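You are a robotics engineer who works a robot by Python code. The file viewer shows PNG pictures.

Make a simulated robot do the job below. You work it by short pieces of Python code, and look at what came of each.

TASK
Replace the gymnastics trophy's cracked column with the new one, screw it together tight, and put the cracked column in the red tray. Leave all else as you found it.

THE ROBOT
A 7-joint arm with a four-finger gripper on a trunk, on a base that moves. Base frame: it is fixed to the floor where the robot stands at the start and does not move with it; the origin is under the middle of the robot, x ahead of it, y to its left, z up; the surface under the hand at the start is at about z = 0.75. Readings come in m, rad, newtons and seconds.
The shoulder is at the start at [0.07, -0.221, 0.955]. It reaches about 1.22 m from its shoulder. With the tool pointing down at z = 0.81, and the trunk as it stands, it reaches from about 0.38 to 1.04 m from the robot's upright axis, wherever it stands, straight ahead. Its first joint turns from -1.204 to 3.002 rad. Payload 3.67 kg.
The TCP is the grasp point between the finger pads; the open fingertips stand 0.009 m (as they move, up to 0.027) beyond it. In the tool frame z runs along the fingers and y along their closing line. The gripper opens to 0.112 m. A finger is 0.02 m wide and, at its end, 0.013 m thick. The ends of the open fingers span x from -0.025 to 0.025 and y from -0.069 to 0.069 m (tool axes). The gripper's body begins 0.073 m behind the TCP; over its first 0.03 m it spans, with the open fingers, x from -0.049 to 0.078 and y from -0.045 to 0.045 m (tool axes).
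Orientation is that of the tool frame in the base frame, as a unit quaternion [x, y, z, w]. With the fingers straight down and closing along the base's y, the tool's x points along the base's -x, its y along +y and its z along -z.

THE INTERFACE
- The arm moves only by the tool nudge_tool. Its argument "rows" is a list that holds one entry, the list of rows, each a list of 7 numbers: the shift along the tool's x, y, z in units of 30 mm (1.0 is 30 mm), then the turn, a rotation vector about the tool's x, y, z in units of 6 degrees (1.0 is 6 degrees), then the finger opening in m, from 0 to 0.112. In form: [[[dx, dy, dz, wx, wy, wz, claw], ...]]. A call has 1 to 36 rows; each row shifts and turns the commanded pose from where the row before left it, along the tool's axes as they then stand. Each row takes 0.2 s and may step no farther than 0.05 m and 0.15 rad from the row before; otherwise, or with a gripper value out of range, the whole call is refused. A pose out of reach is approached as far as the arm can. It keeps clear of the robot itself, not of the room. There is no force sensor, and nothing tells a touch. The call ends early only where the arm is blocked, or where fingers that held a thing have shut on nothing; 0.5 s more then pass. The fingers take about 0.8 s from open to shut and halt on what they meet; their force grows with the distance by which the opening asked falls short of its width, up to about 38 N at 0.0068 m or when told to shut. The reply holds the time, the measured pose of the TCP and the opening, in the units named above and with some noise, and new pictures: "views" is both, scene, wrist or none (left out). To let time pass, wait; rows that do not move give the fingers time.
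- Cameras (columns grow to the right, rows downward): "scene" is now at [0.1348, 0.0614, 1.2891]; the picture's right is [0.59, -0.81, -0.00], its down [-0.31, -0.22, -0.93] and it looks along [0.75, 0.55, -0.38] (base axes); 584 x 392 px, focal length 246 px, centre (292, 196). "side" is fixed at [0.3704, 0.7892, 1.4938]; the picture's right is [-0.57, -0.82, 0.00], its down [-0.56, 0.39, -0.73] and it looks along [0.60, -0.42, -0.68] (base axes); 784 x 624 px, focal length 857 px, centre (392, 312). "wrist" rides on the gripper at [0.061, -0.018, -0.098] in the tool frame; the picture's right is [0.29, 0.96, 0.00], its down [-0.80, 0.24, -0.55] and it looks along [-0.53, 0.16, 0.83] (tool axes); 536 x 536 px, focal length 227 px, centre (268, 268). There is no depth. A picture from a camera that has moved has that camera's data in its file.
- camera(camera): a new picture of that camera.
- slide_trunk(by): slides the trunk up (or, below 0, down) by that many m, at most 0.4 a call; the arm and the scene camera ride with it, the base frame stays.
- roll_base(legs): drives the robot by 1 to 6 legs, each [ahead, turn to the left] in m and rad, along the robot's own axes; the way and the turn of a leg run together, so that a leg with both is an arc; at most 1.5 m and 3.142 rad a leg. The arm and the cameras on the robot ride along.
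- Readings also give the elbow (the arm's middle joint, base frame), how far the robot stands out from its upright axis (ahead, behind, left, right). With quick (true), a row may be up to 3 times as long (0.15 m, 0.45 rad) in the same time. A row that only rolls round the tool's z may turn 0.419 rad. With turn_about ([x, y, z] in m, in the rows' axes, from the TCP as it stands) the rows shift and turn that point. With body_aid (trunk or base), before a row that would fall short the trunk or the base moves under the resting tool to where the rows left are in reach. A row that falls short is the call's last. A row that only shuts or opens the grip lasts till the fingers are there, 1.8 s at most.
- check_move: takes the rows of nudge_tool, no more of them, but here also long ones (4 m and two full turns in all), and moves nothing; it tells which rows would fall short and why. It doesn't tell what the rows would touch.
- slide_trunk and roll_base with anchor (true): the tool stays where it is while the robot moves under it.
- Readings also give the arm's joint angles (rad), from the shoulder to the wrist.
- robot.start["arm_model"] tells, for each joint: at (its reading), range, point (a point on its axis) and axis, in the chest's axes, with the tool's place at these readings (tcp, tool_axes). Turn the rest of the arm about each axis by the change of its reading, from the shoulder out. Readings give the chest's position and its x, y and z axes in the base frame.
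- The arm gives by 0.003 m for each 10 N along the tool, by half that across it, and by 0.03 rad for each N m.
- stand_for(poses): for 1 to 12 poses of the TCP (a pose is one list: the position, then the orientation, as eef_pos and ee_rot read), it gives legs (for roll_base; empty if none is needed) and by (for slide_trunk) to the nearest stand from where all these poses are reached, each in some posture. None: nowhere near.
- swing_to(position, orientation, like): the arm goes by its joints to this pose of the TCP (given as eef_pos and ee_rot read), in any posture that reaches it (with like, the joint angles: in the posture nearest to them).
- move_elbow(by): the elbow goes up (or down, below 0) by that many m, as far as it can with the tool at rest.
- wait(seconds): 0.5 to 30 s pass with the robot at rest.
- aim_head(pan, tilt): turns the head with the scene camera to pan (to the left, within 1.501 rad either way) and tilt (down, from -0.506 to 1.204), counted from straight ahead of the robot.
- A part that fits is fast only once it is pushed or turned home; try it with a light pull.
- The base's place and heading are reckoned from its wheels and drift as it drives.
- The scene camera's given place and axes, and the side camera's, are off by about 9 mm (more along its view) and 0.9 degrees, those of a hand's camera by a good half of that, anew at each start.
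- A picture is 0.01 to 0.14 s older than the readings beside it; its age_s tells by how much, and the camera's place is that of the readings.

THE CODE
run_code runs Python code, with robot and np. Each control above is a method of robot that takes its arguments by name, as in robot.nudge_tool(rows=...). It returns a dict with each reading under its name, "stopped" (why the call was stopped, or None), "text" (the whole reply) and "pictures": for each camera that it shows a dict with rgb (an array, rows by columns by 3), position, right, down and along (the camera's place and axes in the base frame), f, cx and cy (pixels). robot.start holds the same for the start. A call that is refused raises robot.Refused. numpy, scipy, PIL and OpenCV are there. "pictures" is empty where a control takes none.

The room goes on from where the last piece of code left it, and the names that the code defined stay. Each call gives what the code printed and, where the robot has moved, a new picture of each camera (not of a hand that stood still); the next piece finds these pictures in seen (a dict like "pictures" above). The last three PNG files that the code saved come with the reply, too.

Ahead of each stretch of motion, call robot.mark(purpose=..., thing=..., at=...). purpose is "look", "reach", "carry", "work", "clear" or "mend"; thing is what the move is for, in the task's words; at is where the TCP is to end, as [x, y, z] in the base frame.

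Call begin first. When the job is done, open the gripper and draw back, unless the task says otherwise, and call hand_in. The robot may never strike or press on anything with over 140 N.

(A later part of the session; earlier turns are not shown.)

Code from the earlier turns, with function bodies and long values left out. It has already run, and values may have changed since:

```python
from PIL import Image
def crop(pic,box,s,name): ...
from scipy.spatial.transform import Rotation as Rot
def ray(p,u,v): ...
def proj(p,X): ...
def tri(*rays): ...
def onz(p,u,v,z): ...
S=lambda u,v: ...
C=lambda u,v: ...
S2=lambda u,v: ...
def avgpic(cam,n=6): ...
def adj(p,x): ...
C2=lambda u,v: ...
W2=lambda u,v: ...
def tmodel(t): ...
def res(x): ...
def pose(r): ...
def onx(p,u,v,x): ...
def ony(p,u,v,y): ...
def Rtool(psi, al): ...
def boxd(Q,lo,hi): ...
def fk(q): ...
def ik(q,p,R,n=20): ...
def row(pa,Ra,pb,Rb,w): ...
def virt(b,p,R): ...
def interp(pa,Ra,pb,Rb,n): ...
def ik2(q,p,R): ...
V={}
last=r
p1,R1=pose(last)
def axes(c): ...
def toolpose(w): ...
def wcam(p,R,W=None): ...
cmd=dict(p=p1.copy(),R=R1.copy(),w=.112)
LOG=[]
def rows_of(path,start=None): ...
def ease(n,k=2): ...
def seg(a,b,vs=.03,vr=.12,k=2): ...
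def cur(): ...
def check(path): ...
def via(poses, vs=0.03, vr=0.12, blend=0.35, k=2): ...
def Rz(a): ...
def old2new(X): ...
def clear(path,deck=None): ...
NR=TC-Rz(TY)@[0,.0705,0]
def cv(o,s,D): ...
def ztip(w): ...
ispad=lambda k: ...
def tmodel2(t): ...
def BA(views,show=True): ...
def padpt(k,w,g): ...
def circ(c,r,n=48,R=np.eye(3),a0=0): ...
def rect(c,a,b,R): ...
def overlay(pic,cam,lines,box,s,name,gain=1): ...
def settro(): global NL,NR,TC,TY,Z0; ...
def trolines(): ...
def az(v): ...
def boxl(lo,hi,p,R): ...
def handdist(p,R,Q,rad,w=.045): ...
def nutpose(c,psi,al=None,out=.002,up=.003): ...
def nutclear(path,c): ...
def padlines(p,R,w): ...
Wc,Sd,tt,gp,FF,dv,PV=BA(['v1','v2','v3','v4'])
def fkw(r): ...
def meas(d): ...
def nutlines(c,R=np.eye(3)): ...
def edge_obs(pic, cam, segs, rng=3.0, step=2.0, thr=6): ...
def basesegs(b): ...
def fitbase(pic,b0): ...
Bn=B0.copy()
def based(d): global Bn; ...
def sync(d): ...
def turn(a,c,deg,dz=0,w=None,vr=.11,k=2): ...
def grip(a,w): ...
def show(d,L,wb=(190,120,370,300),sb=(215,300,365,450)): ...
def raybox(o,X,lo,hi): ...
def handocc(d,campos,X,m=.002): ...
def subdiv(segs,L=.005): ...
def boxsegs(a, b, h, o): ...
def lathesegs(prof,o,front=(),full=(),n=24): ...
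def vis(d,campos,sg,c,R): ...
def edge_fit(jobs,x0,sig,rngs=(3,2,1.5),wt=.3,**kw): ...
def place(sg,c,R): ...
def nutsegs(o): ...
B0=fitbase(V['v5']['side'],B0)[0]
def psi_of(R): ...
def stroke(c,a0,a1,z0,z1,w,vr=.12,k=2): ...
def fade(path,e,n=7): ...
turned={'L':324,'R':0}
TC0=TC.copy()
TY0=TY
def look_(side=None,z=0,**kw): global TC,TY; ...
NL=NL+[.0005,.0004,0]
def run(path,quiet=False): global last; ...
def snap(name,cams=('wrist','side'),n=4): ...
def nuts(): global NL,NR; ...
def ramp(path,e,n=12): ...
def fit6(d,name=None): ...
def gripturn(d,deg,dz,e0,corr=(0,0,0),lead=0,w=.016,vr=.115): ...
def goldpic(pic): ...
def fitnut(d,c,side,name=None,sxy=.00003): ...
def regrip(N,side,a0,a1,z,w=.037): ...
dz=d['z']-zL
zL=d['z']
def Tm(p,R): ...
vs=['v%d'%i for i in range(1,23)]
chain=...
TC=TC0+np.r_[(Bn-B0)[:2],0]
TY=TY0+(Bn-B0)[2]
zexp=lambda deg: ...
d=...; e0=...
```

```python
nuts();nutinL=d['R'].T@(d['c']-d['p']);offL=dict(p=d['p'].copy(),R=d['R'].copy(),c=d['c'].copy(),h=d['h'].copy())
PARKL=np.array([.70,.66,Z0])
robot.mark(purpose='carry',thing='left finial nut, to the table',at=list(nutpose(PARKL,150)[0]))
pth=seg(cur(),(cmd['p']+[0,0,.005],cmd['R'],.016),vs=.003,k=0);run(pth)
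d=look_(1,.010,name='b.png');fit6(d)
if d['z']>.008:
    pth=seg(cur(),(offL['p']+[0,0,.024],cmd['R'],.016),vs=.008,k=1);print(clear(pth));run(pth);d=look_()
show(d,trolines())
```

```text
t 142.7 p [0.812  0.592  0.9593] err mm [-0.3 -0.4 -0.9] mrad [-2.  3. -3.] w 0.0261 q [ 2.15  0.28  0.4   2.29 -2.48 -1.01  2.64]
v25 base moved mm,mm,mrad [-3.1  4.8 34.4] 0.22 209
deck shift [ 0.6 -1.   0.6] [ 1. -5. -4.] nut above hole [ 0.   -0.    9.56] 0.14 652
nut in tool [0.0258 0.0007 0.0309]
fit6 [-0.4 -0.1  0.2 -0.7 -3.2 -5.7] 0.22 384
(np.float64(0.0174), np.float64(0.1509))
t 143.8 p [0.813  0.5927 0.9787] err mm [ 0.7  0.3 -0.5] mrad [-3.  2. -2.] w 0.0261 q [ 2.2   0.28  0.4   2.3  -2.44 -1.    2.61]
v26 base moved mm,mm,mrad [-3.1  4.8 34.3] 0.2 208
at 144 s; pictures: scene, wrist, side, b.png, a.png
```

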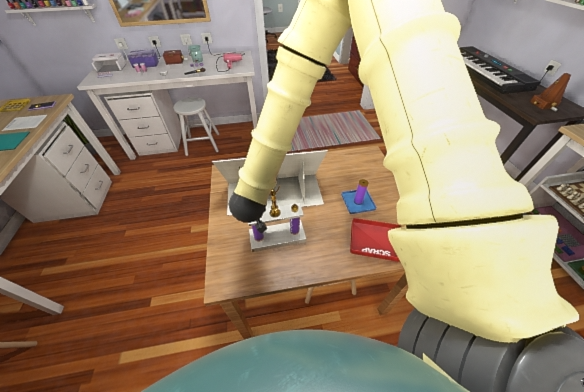

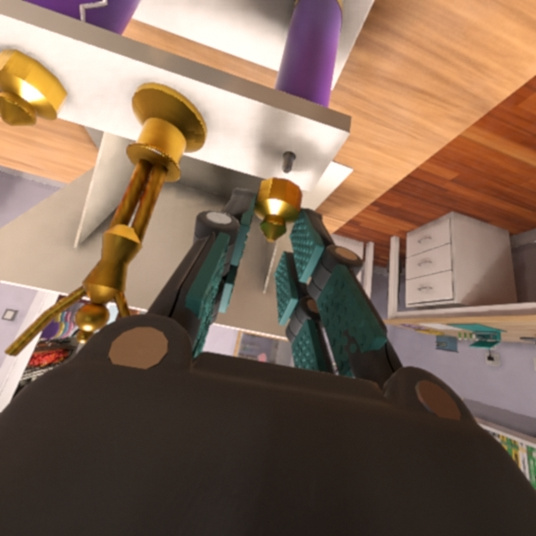

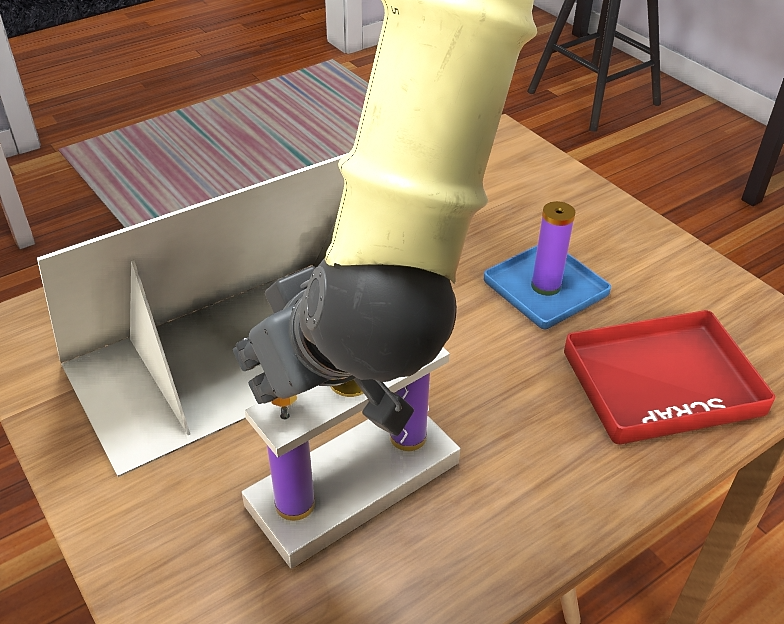

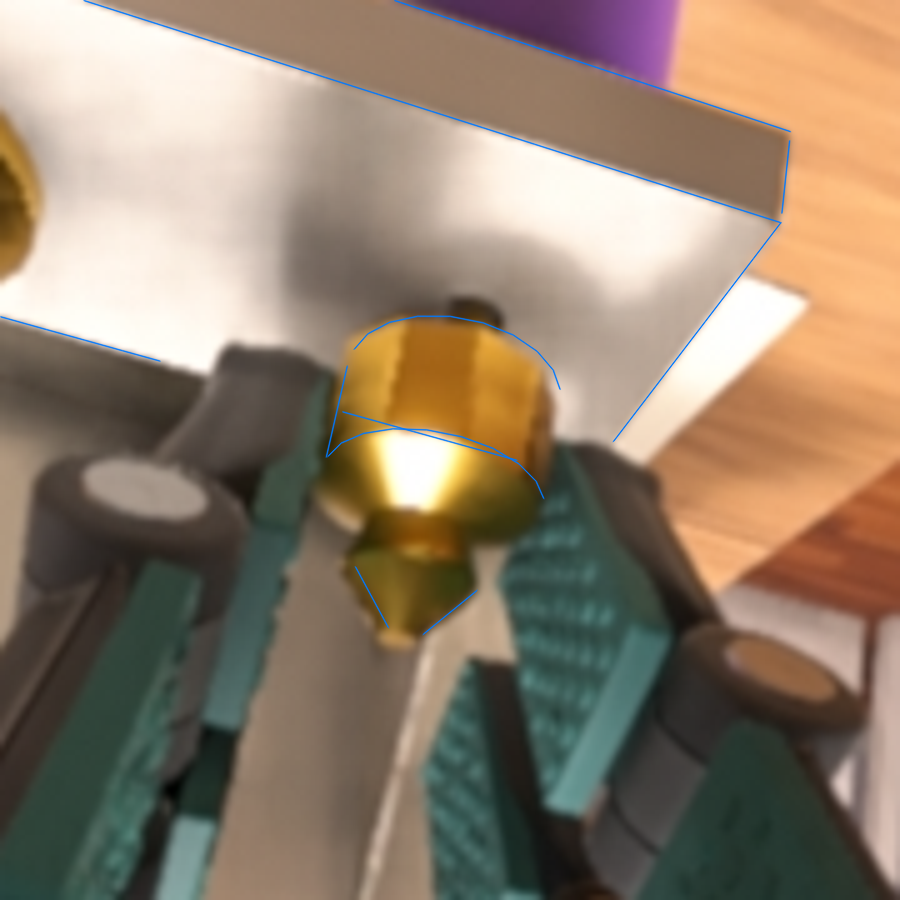

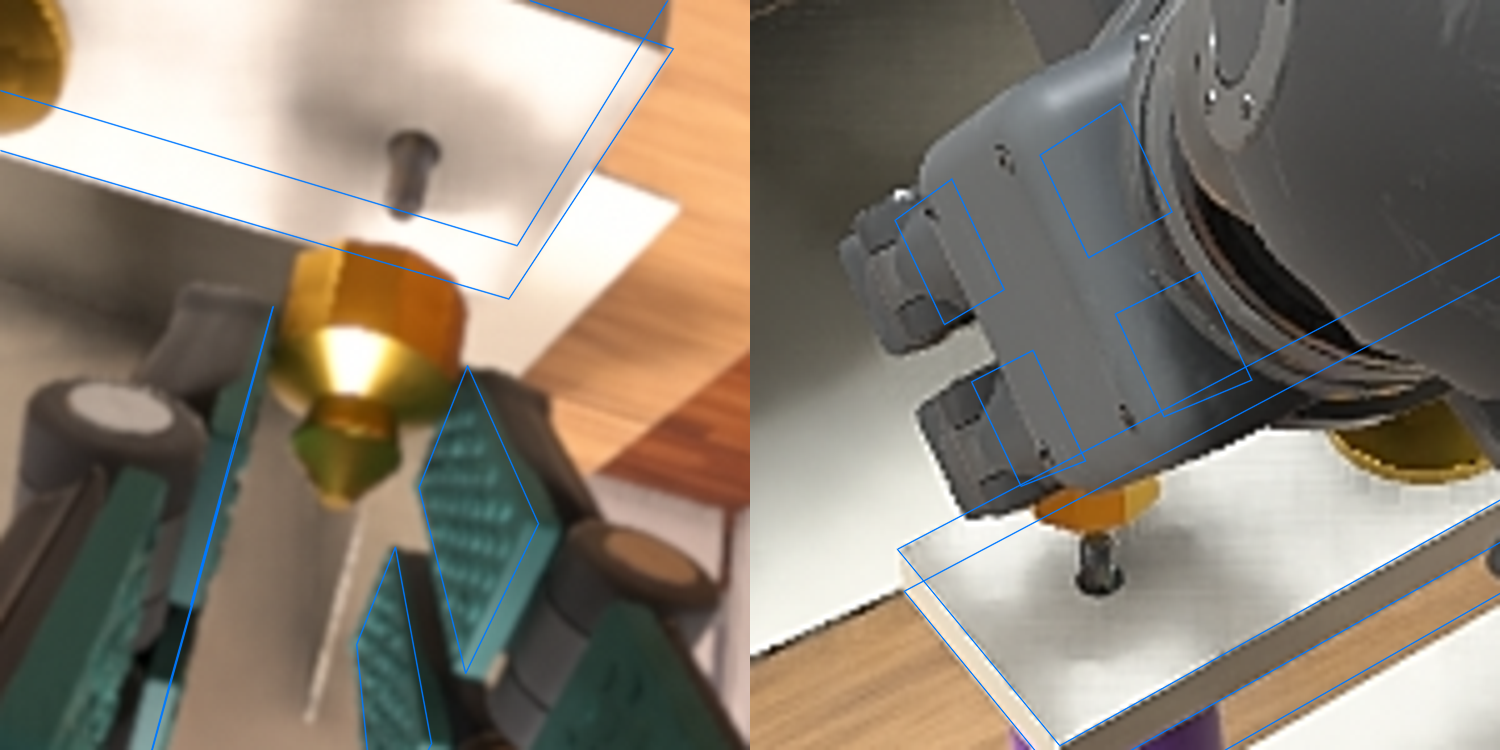

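```python
import time;time.sleep(1.5)
d2=dict(d);d2['wrist']=avgpic('wrist',3)
a=np.hstack([overlay(x['wrist'],None,[],(235,140,325,260),4.4,None) for x in [V['v24'],V['v25'],V['v26'],d2]]);Image.fromarray(a).save('b.png')
def fitheld(d,t0,name=None,side=True,stilt=.03):
    cam=wcam(d['p'],d['R'],Wc);c=d['p']+d['R']@t0
    sn=vis(d,cam['position'],nutsegs(cam['position']-c),c,np.eye(3));ss=vis(d,Sd['position'],nutsegs(Sd['position']-c),c,np.eye(3))
    RR=lambda x:Rot.from_rotvec([x[3],x[4],0]).as_matrix()
    g=lambda x:(cam,place(sn,c+x[:3],RR(x)));jobs=[(goldpic(d['wrist']),g)]
    if side and len(ss)>3: jobs.append((goldpic(d['side']),lambda x:(Sd,place(ss,c+x[:3],RR(x)))))
    x,e,n=edge_fit(jobs,np.zeros(5),[.002,.002,.002,stilt,stilt],rngs=(4,2.5,1.5),step=1.)
    if name: overlay(d['wrist'],cam,[np.array(s) for s in g(x)[1]],(220,140,340,260),7,name)
    c=c+x[:3];k=d['p']+d['R']@[.025,0,.027]-c;o=d['R'][:,0]*[1,1,0];o/=np.linalg.norm(o)
    print('nut in tool',d['R'].T@(c-d['p']),'tilt',x[3:].round(3),'corner out,up mm',round(k@o*1e3,1),round(k[2]*1e3,1),e,n,len(jobs));return c,RR(x)
fitheld(V['v24'],nutinL);fitheld(V['v25'],nutinL);c,Rn=fitheld(d,np.array([.028,0,.033]),'a.png')
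cam=wcam(d['p'],d['R'],Wc);nuts()
print('rod tip',tri(ray(cam,190+403/4.1667,120+213/4.1667),ray(Sd,215+(1096-750)/5,300+538/5)),NL)
crop(d['side'],(262,385,312,430),20,'c.png')
```

```text
nut in tool [ 0.0256 -0.0006  0.0298] tilt [-0.008 -0.012] corner out,up mm 1.4 2.5 0.21 111 1
nut in tool [ 0.0253 -0.0004  0.0299] tilt [-0.003 -0.024] corner out,up mm 1.7 2.4 0.27 102 1
nut in tool [0.0273 0.     0.0346] tilt [-0.002 -0.01 ] corner out,up mm 3.2 7.3 0.26 94 1
rod tip (array([0.8124, 0.5935, 0.9206]), [np.float64(0.00034714123654137045), np.float64(0.00034714123654128735)]) [0.8126 0.5933 0.9091]
at 144 s; pictures: b.png, a.png, c.png
```

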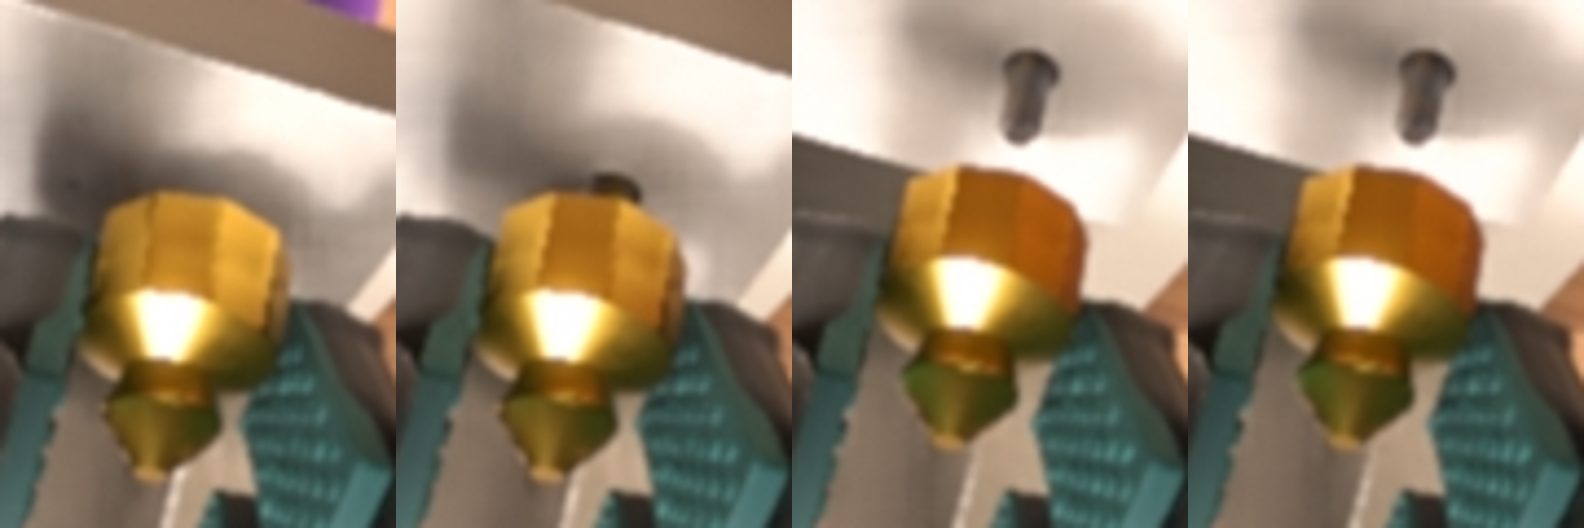

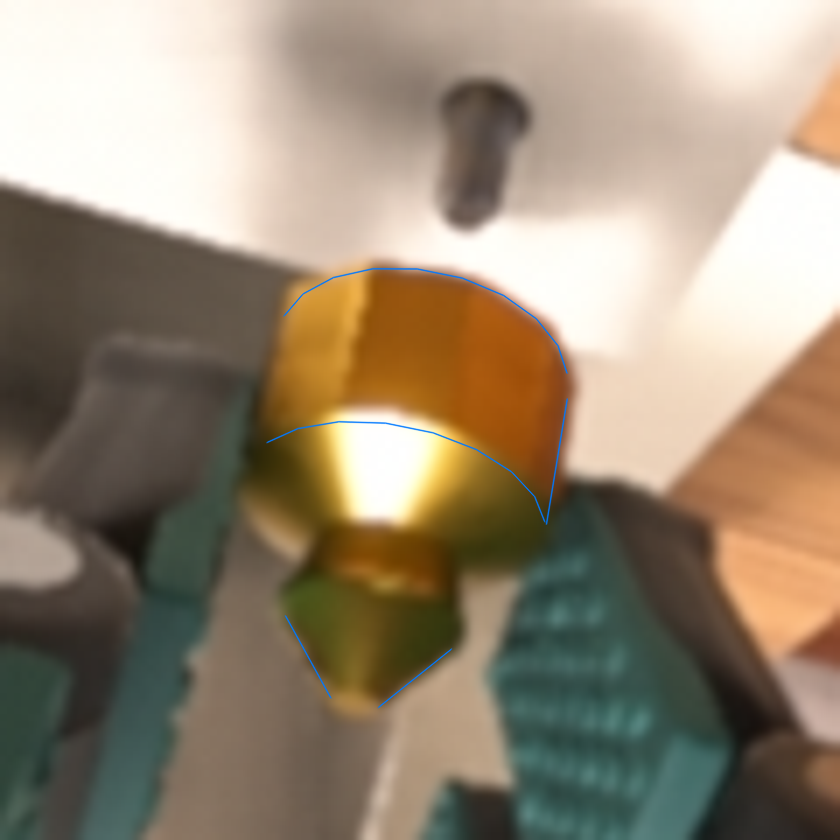

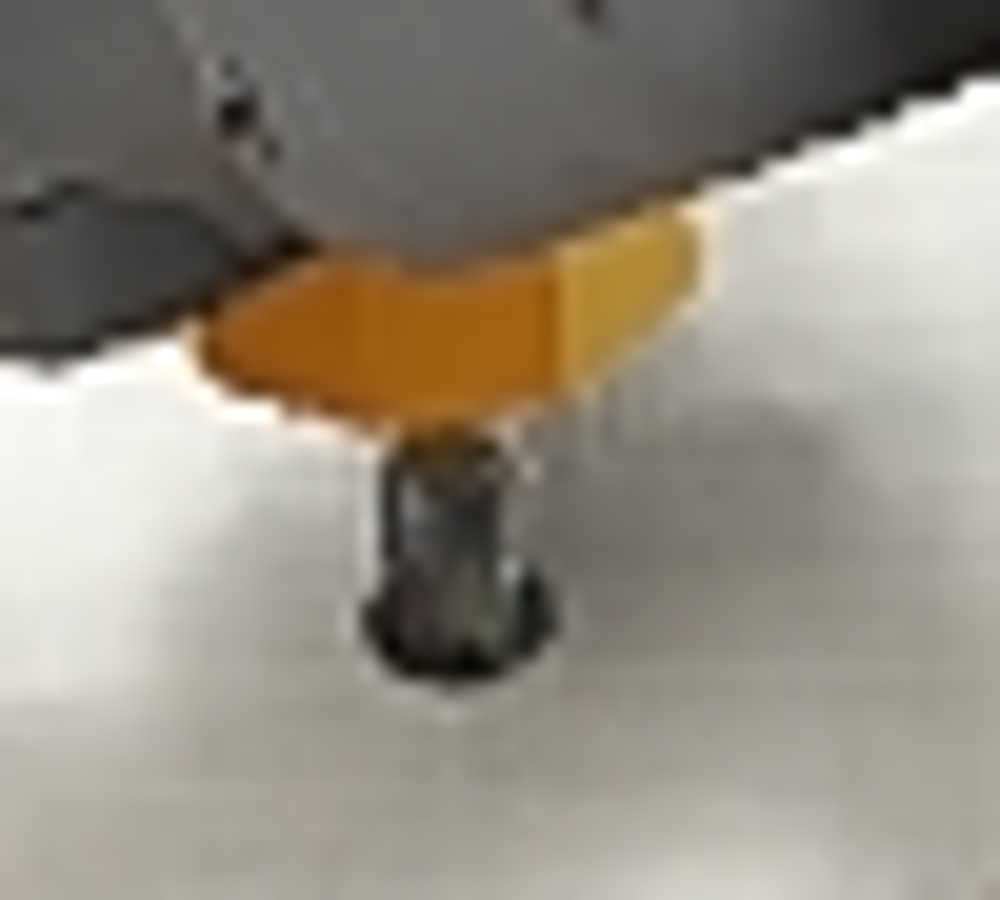

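```python
v1_=tri(ray(cam,220+372/7,140+265/7),ray(Sd,262+570/20,385+400/20));v2_=tri(ray(cam,220+477/7,140+282/7),ray(Sd,262+378/20,385+440/20));print(v1_,v2_)
m=(v1_[0]+v2_[0])/2;print(m,c,d['p']+d['R']@[.025,0,.027])
def fitheld(d,t0,name=None,side=True,stilt=.05,sp=.005):
    cam=wcam(d['p'],d['R'],Wc);c=d['p']+d['R']@t0;o=cam['position']-c
    sn=vis(d,cam['position'],nutsegs(o),c,np.eye(3));ss=vis(d,Sd['position'],nutsegs(Sd['position']-c),c,np.eye(3))
    RR=lambda x:Rot.from_rotvec([x[3],x[4],0]).as_matrix()
    g=lambda x:(cam,place(sn,c+x[:3],RR(x)));jobs=[(goldpic(d['wrist']),g)]
    if side and len(ss)>3: jobs.append((goldpic(d['side']),lambda x:(Sd,place(ss,c+x[:3],RR(x)))))
    x,e,n=edge_fit(jobs,np.zeros(5),[sp,sp,sp,stilt,stilt],rngs=(4,2.5,2,1.5),step=1.)
    if name: overlay(d['wrist'],cam,[np.array(s) for s in g(x)[1]],(220,140,340,260),7,name)
    c=c+x[:3];k=d['p']+d['R']@[.025,0,.027]-c;o=d['R'][:,0]*[1,1,0];o/=np.linalg.norm(o)
    print('nut in tool',d['R'].T@(c-d['p']),'tilt',x[3:].round(3),'corner out,up mm',round(k@o*1e3,1),round(k[2]*1e3,1),e,n,len(jobs));return c,RR(x)
fitheld(V['v25'],nutinL);c,Rn=fitheld(d,np.array([.03,0,.029]),'a.png');print(c)
```

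```text
(array([0.8098, 0.5877, 0.9272]), [np.float64(0.0031703015154621503), np.float64(0.003170301515462038)]) (array([0.8125, 0.5961, 0.9249]), [np.float64(0.001607437068858669), np.float64(0.0016074370688585814)])
[0.8112 0.5919 0.926 ] [0.8152 0.5925 0.9346] [0.812  0.5923 0.9419]
nut in tool [ 0.0252 -0.0004  0.0295] tilt [-0.001 -0.043] corner out,up mm 1.5 2.0 0.25 103 1
nut in tool [0.027  0.     0.0343] tilt [ 0.008 -0.057] corner out,up mm 3.2 6.8 0.19 105 1
[0.8152 0.5925 0.935 ]
at 144 s; pictures: a.png
```

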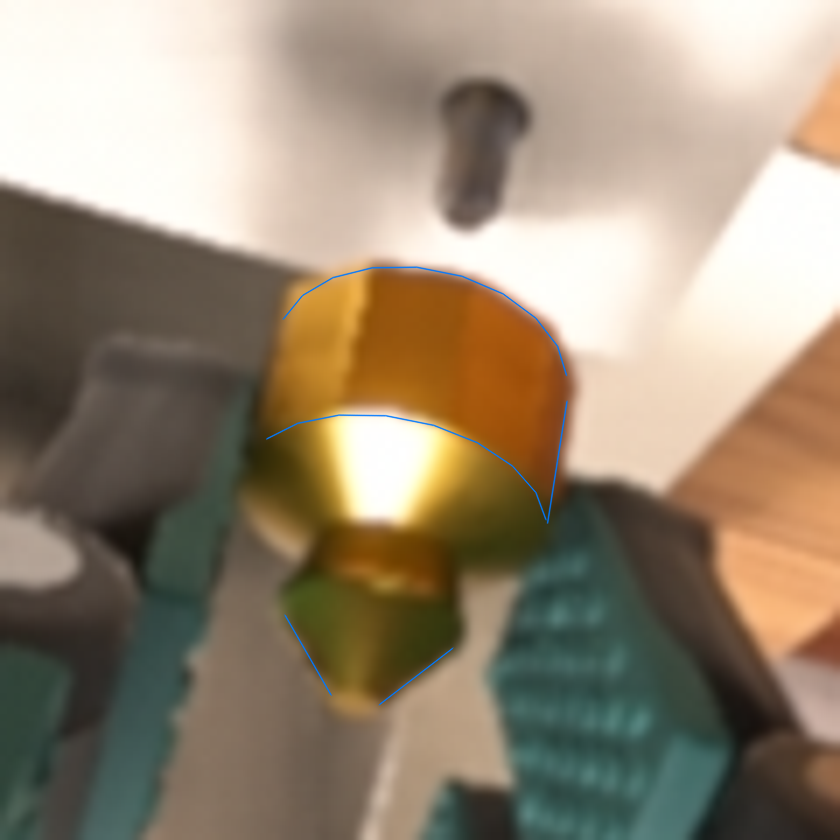

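```python
def nutpoly(c,R=np.eye(3),a0=0):
    b=circ(c,.0127,10,R,a0);t=b+R@[0,0,.014]
    return [b,t]+[np.array([u,v]) for u,v in zip(b,t)]+[circ(c+R@[0,0,.0232],.0076,R=R),circ(c+R@[0,0,.0312],.0018,R=R)]
ims=[]
for cc in [c,d['p']+d['R']@[.029,0,.0275]]:
    L=nutpoly(cc,np.eye(3),np.radians(2))+[circ(NL,.004),circ(NL+[0,0,.0115],.0015)]+padlines(d['p'],d['R'],.0261)[::2]
    ims.append(np.vstack([overlay(d['wrist'],cam,L,(235,145,330,250),7,None),overlay(d['side'],Sd,L,(258,380,315,428),665/57+1e-6,None)]))
Image.fromarray(np.hstack(ims)).save('a.png')
```

```text
at 144 s; pictures: a.png
```

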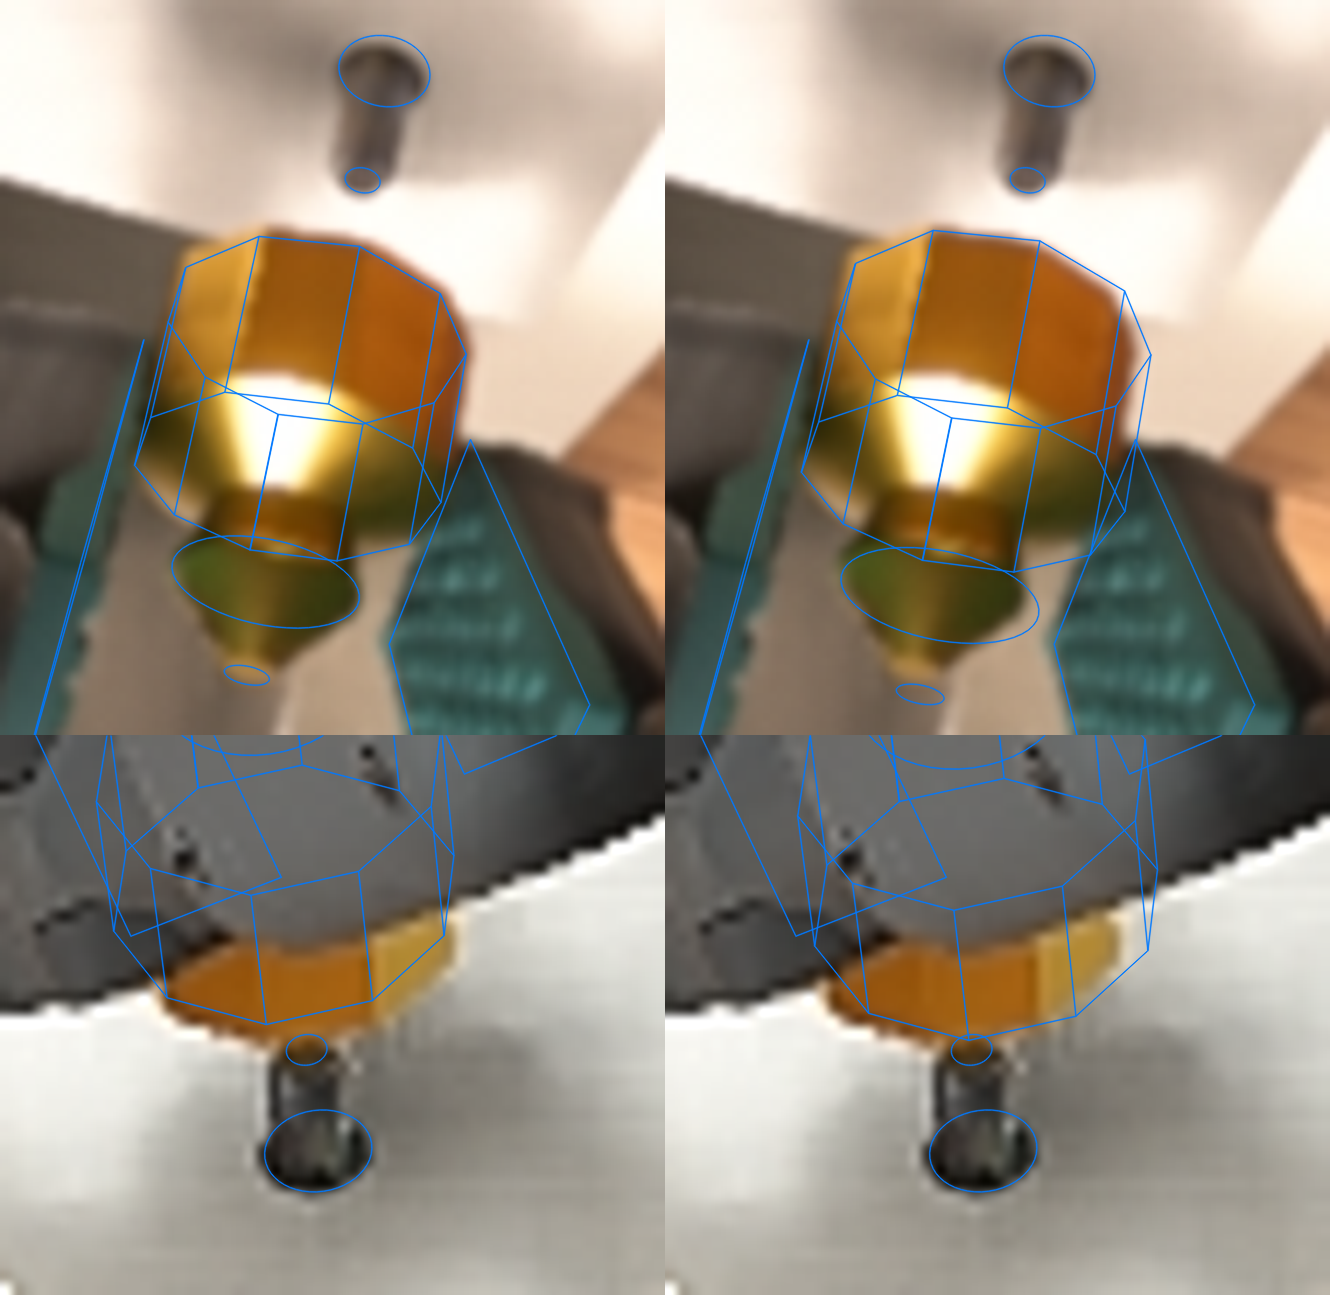

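```python
nutinL=d['R'].T@(c-d['p']);PARKL=np.array([.82,.71,Z0])
robot.mark(purpose='carry',thing='left finial nut, to the table',at=list(PARKL-cmd['R']@nutinL))
run(seg(cur(),(cmd['p']+[0,.014,0],cmd['R'],.016),vs=.007,k=1));d=look_();c,Rn=fitheld(d,nutinL,'a.png')
```

```text
t 144.9 p [0.8114 0.6067 0.9773] err mm [-1.9  0.5 -1.4] mrad [-0.  2. -0.] w 0.0261 q [ 2.19  0.26  0.43  2.29 -2.41 -1.    2.61]
v27 base moved mm,mm,mrad [-3.1  4.8 34. ] 0.17 199
nut in tool [0.0269 0.0001 0.0347] tilt [ 0.008 -0.053] corner out,up mm 3.6 7.1 0.17 106 1
at 145 s; pictures: scene, wrist, side, a.png
```

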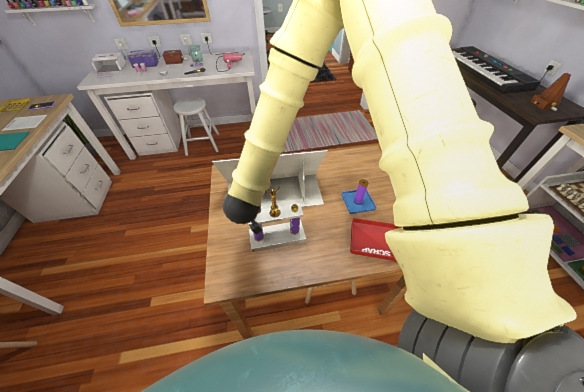

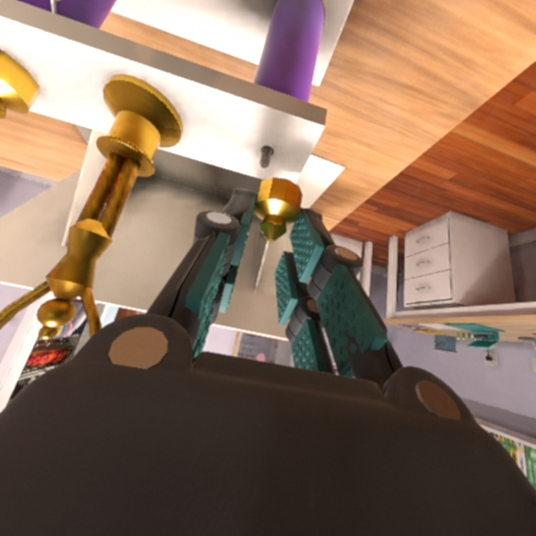

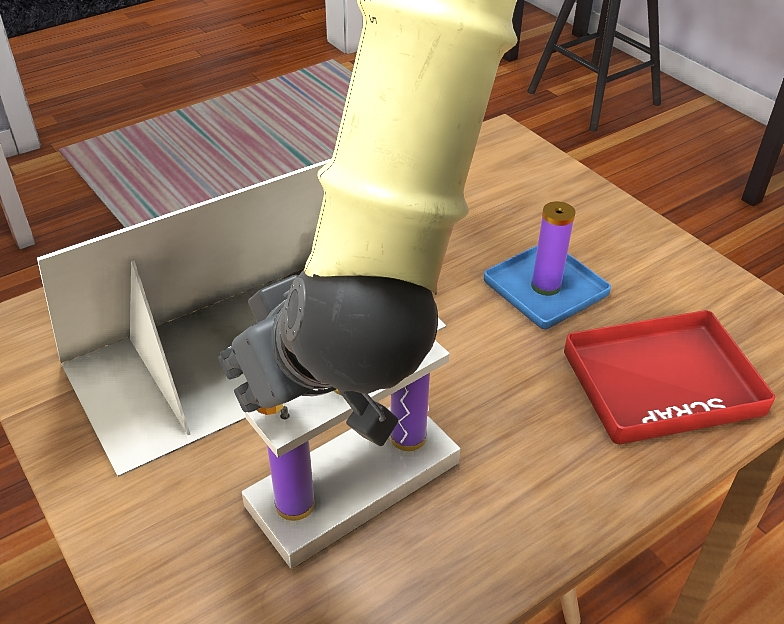

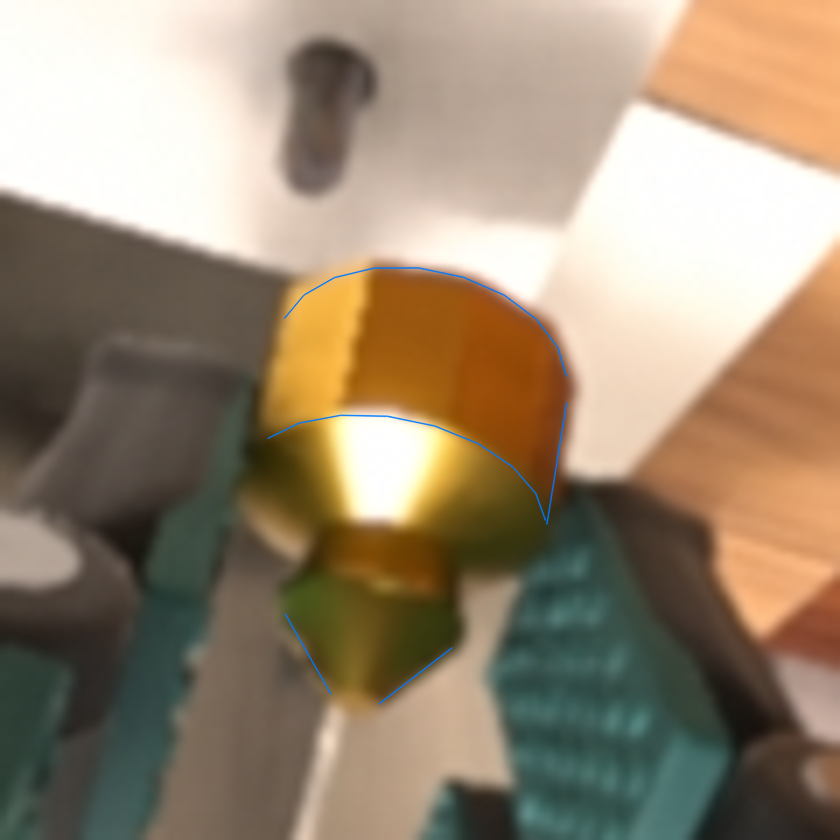

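```python
Rk=Rtool(182,40);pk=PARKL-Rk@nutinL
pth=via([cur(),([pk[0],pk[1],cmd['p'][2]],Rk,.016),(pk+[0,0,.012],Rk,.016)],vs=.022,blend=.3)
pth+=seg(pth[-1],(pk+[0,0,.0003],Rk,.016),vs=.005,k=1);print(check(pth)['text'])
run(pth);d=look_();c,Rn=fitheld(d,nutinL);print(c,Z0)
show(d,nutpoly(c,Rn),sb=(130,500,270,624))
```

```text
every row is in reach
t 149.0 p [0.8182 0.71   0.7983] err mm [-0.4  0.   2. ] mrad [ 2. -2.  4.] w 0.0261 q [ 1.81  0.05  0.46  1.95 -2.45 -1.03  2.7 ]
v28 base moved mm,mm,mrad [-3.3  5.  35.6] 0.24 172
nut in tool [ 0.0298 -0.0007  0.0301] tilt [-0.005  0.004] corner out,up mm -1.6 5.5 0.24 111 1
[0.8152 0.7085 0.7564] 0.7523778613403698
at 149 s; pictures: scene, wrist, side, a.png
```

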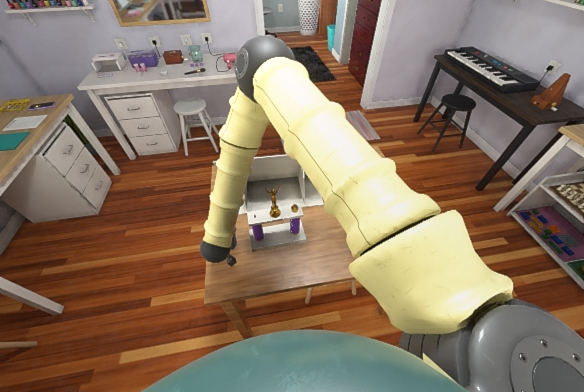

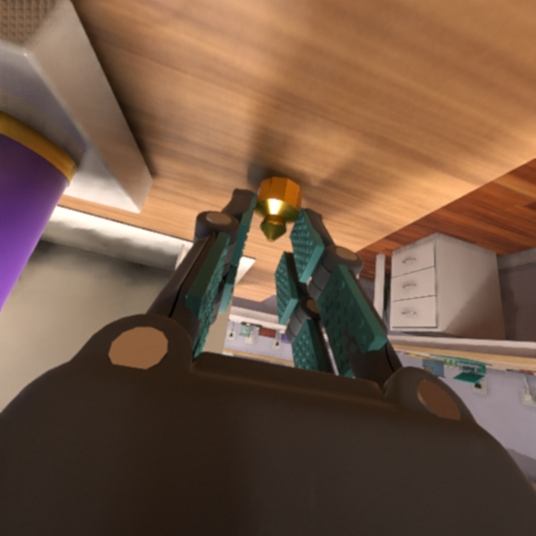

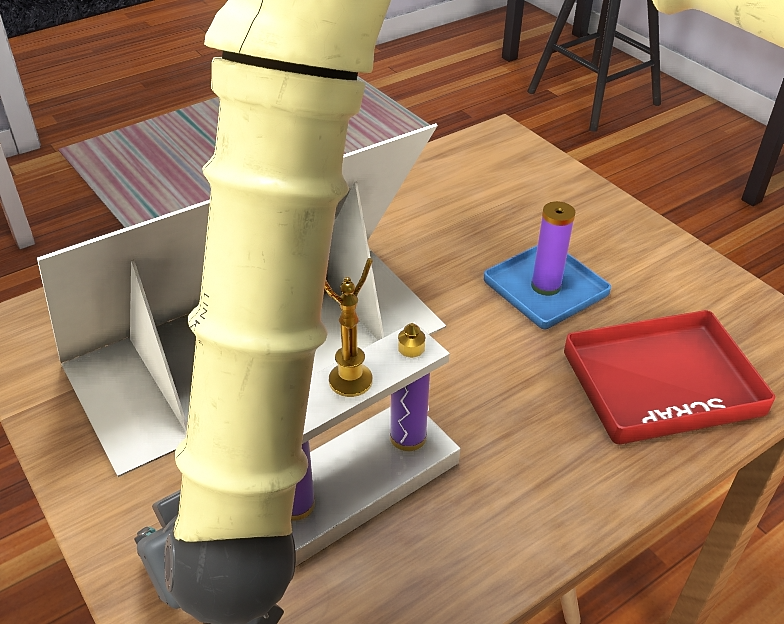

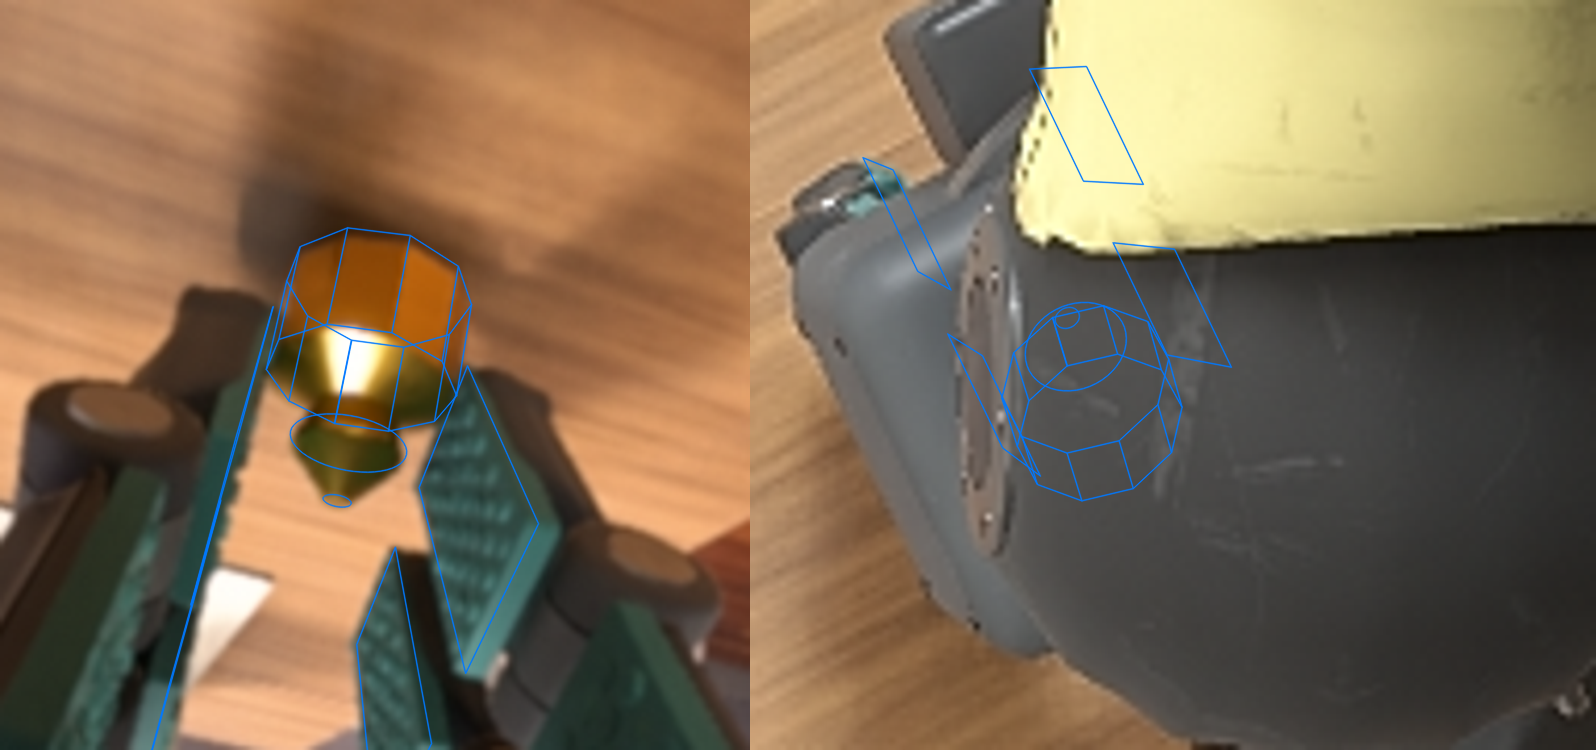

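```python
pth=seg(cur(),(cmd['p']+[0,0,-.003],cmd['R'],.016),vs=.002,k=0);pth+=[pth[-1]]
run(pth);dA=look_()
robot.mark(purpose='clear',thing='left finial nut',at=list(cmd['p']+[-.01,0,.06]))
run(grip(cur(),.04));d=look_()
a=np.hstack([overlay(x['wrist'],None,[],(225,150,335,260),4.5,None) for x in [V['v28'],dA,d]]);Image.fromarray(a).save('a.png')
parkL=dict(p=d['p'].copy(),R=d['R'].copy(),v=d['name'])
```

```text
t 149.6 p [0.8195 0.7112 0.7968] err mm [1.  2.  1.1] mrad [0. 0. 2.] w 0.0261 q [ 1.81  0.04  0.46  1.94 -2.45 -1.03  2.69]
v29 base moved mm,mm,mrad [-3.4  5.  36.6] 0.25 177
t 150.2 p [0.819  0.7108 0.796 ] err mm [-0.3  0.4 -0.7] mrad [ 1.  2. -1.] w 0.0401 q [ 1.81  0.05  0.46  1.94 -2.45 -1.03  2.7 ]
v30 base moved mm,mm,mrad [-3.4  4.9 36.3] 0.25 175
at 150 s; pictures: scene, wrist, side, a.png
```

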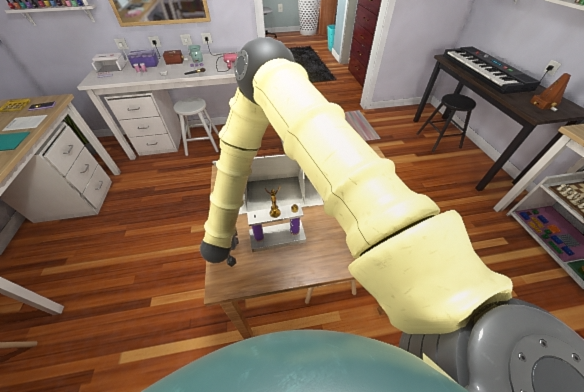

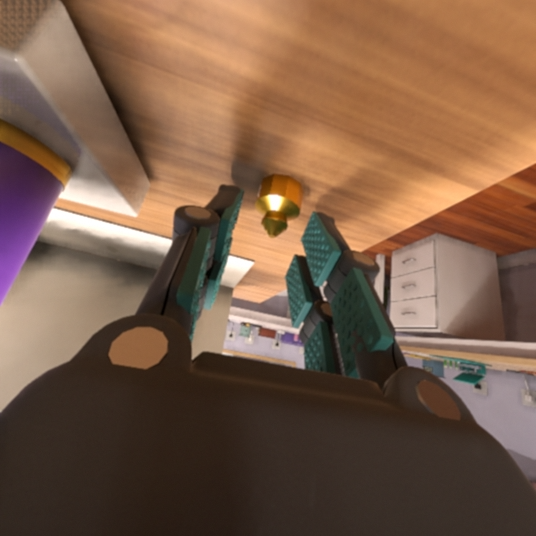

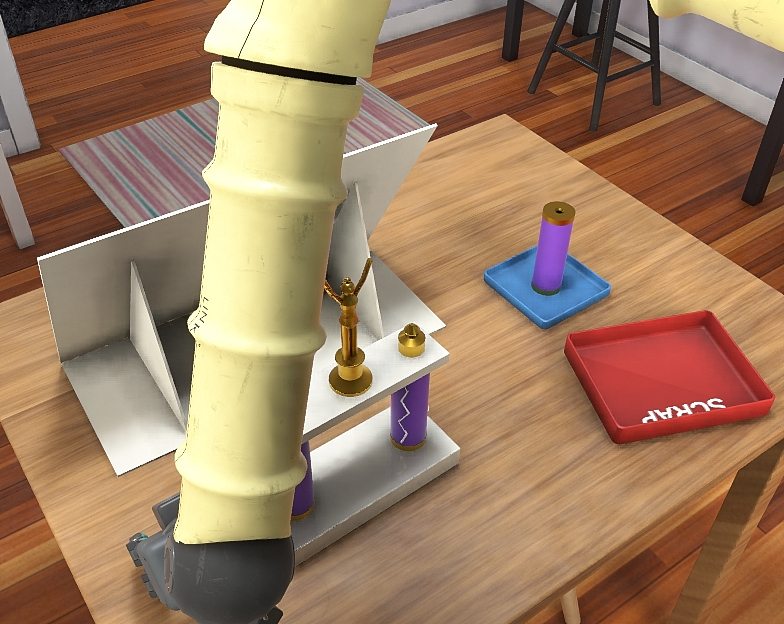

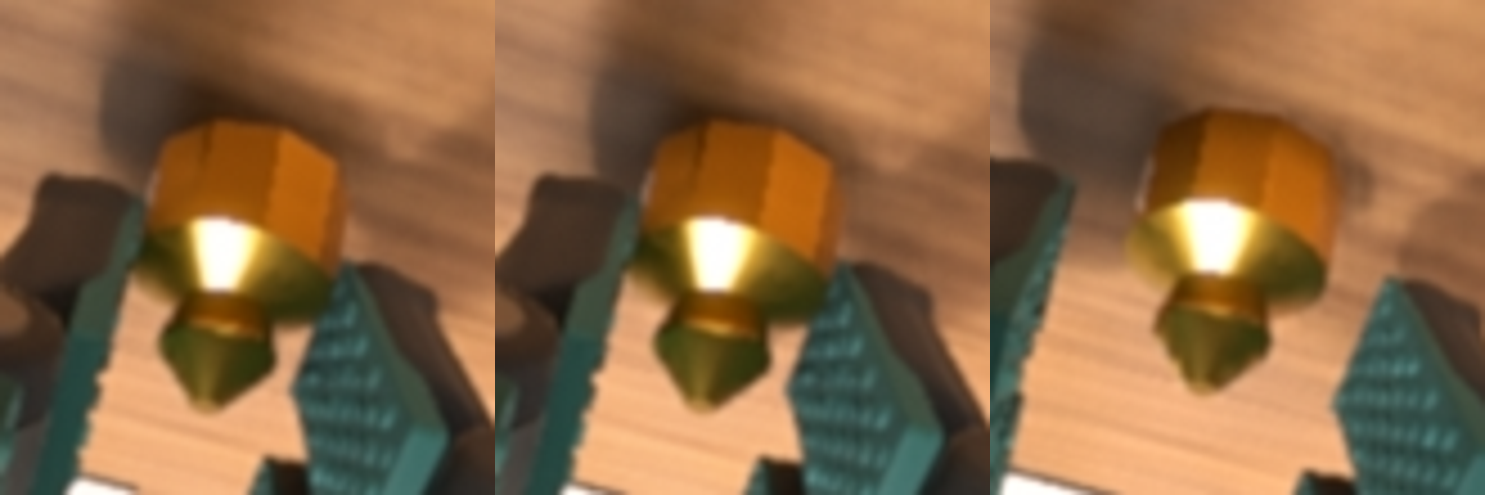

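```python
nuts();aR=180+np.degrees(TY);print(NR,aR)
def npz(c,psi,w,al=None): return (*nutpose(np.array(c,float),psi,al),w)
pth=via([cur(),npz(PARKL+[-.02,0,.06],182,.04),npz([.72,.63,.93],182,.04),npz([.725,.46,.965],aR,.04),npz(NR+[-.025,-.004,.04],aR,.04)],vs=.03)
print(len(pth),clear(pth))
tail=[npz(NR,aR+a,.04) for a in (0,30,60,90,120,150,180,150,120,90,60,30,0,45,90,135,180)]
print(check(pth[::2]+tail)['text'])
def simq(path,q=None,step=6):
    q=np.array(last['joint angles'] if q is None else q);A=np.array(last['chest axes']).T;cp=np.array(last['chest position']);pa,Ra=fk(q)[:2];out=[]
    for p,R,w in path:
        pv,Rv=A.T@(p-cp),A.T@R
        for pp,RR in interp(pa,Ra,pv,Rv,step): q=ik2(q,pp,RR)
        pa,Ra=pv,Rv;out.append(q)
    return np.array(out)
print(simq(pth[-1:]+tail).round(2))
qf=np.array(last['joint angles']);qf[4]+=np.pi;qf[5]*=-1;qf[6]-=np.pi
print(simq(pth[-1:]+tail,qf).round(2))
```

```text
[0.8217 0.4541 0.9091] 183.9209107917589
18 (np.float64(0.0164), np.float64(0.1665))
would fall short: row 7, 8 (row 7: joint 4 at its end (1 is at the shoulder); short by 0.045 m and 0.0 rad; another posture of the arm reaches the last pose; with body_aid the robot looks for a place from which the rows are in reach)
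[[ 2.28  0.68  0.24  2.46 -2.68 -1.03  2.39]
 [ 2.12  0.79  0.37  2.37 -2.69 -1.08  2.26]
 [ 2.18  1.05  0.33  2.35 -2.84 -0.69  1.69]
 [ 2.3   1.06  0.2   2.23 -2.58 -0.19  1.  ]
 [ 2.31  0.7  -0.02  2.07 -2.46  0.39  0.65]
 [ 2.22  0.39 -0.14  1.9  -2.53  0.82  0.39]
 [ 2.13  0.11 -0.26  1.78 -2.6   1.08  0.07]
 [ 2.06 -0.13 -0.36  1.72 -2.69  1.18 -0.28]
 [ 2.07 -0.05 -0.41  1.78 -2.39  1.2  -0.1 ]
 [ 2.13  0.05 -0.41  1.9  -2.1   1.1   0.08]
 [ 2.2   0.15 -0.37  2.07 -1.73  0.92  0.16]
 [ 2.25  0.21 -0.3   2.23 -1.18  0.79  0.07]
 [ 2.24  0.12 -0.23  2.35 -0.53  0.84  0.05]
 [ 2.23  0.01 -0.1   2.37  0.09  0.82  0.14]
 [ 2.28  0.29 -0.21  2.3  -0.81  0.72 -0.09]
 [ 2.26  0.35 -0.24  2.07 -1.9   0.71  0.23]
 [ 2.14  0.12 -0.31  1.83 -2.39  1.06  0.11]
 [ 2.06 -0.13 -0.36  1.72 -2.68  1.18 -0.29]]
[[ 2.32  0.49  0.13  2.46  0.39  0.95 -0.53]
 [ 2.22  0.49  0.15  2.37  0.36  0.95 -0.52]
 [ 2.29  0.64  0.03  2.35 -0.13  0.65 -0.73]
 [ 2.34  0.85  0.04  2.23 -0.58  0.19 -0.89]
 [ 2.19  1.13  0.39  2.07 -0.77 -0.42 -1.21]
 [ 1.99  1.09  0.63  1.9  -0.68 -0.85 -1.67]
 [ 1.91  0.96  0.71  1.78 -0.71 -1.17 -2.03]
 [ 1.87  0.82  0.75  1.72 -0.83 -1.4  -2.35]
 [ 1.89  0.97  0.74  1.78 -0.72 -1.18 -2.02]
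 [ 1.96  1.11  0.68  1.9  -0.72 -0.87 -1.64]
 [ 2.12  1.19  0.49  2.07 -0.9  -0.47 -1.11]
 [ 2.34  0.75 -0.02  2.23 -0.89  0.27 -0.53]
 [ 2.29  0.46 -0.06  2.35 -0.31  0.69 -0.42]
 [ 2.24  0.29  0.04  2.37  0.26  0.88 -0.26]
 [ 2.32  0.57 -0.08  2.3  -0.59  0.52 -0.49]
 [ 2.04  1.24  0.61  2.07 -1.   -0.52 -1.03]
 [ 1.85  1.08  0.82  1.83 -0.76 -1.07 -1.79]
 [ 1.8   0.87  0.86  1.72 -0.89 -1.45 -2.31]]
at 150 s; pictures: scene, wrist, side
```

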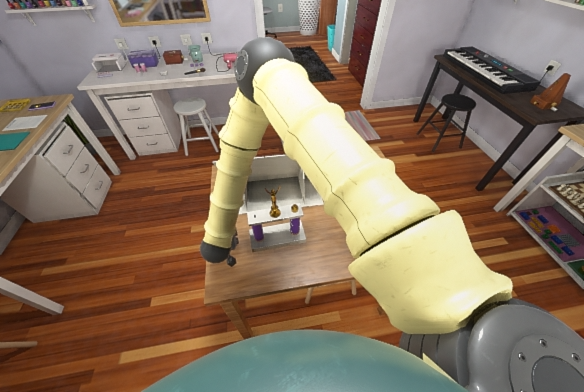

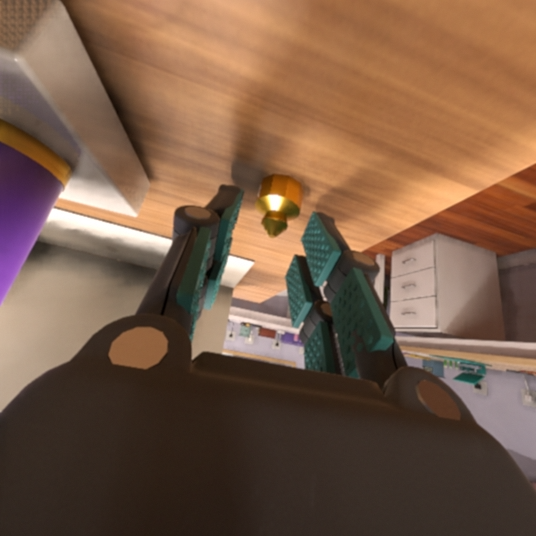

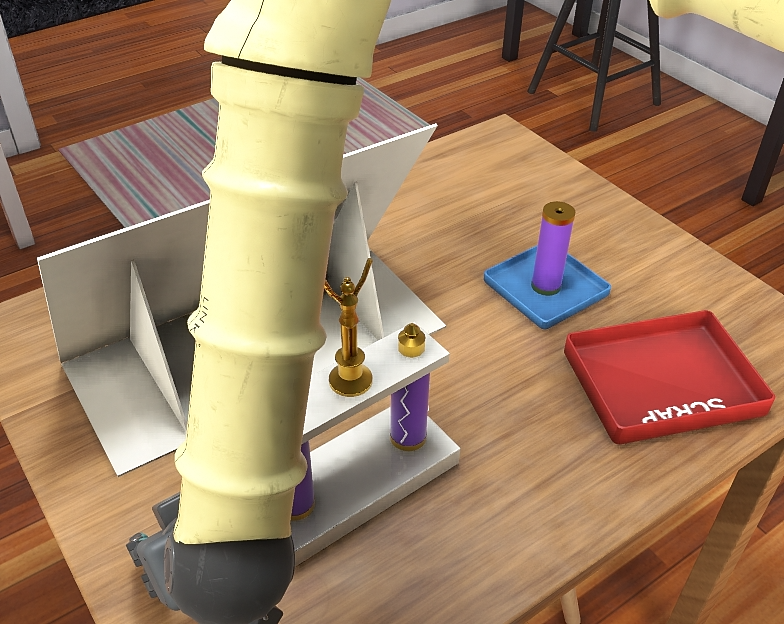

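```python
def deckclear(path):
    Q=np.array([TC+Rz(TY)@[x,y,z] for x in (-.027,0,.027) for y in np.linspace(-.095,.095,20) for z in (0,-.011)]+[N+[0,0,.012] for N in (NL,NR)])
    return round(min(handdist(p,R,Q,np.zeros(len(Q)),w) for p,R,w in path),4)
pth=via([cur(),npz(PARKL+[-.02,0,.06],182,.04),npz([.73,.63,.94],182,.04,25),npz([.735,.46,.955],aR,.04,20),npz(NR+[-.022,-.004,.035],aR,.04)],vs=.03)
print(len(pth),clear(pth),deckclear(pth),nutclear(pth,NR),nutclear(pth,PARKL));t=check(pth[::2]+tail)['text'];print(t)
assert t.startswith('every') and clear(pth)[0]>.012 and deckclear(pth)>.012
robot.mark(purpose='reach',thing='right finial nut of the trophy',at=list(nutpose(NR,aR)[0]))
run(pth);d=look_(-1,0,name='b.png');show(d,trolines()+nutpoly(d['c'],a0=TY),sb=(340,260,490,410))
crop(d['side'],(170,550,250,624),10,'c.png')
```

```text
18 (np.float64(0.0169), np.float64(0.1647)) 0.0121 0.0236 0.0077
every row is in reach
t 154.4 p [0.7978 0.4501 0.9828] err mm [-1.7 -0.  -1.1] mrad [ 3.  1. -0.] w 0.0401 q [ 2.28  0.64  0.22  2.45 -2.7  -1.01  2.44]
v31 base moved mm,mm,mrad [-3.1  4.7 33.3] 0.23 213
deck shift [-0.7  0.7  0.4] [ 3. -3.  2.] nut above hole [0.   0.   0.49] 0.17 538
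nut in tool [0.0294 0.003  0.0706]
at 154 s; pictures: scene, wrist, side, b.png, a.png, c.png
```

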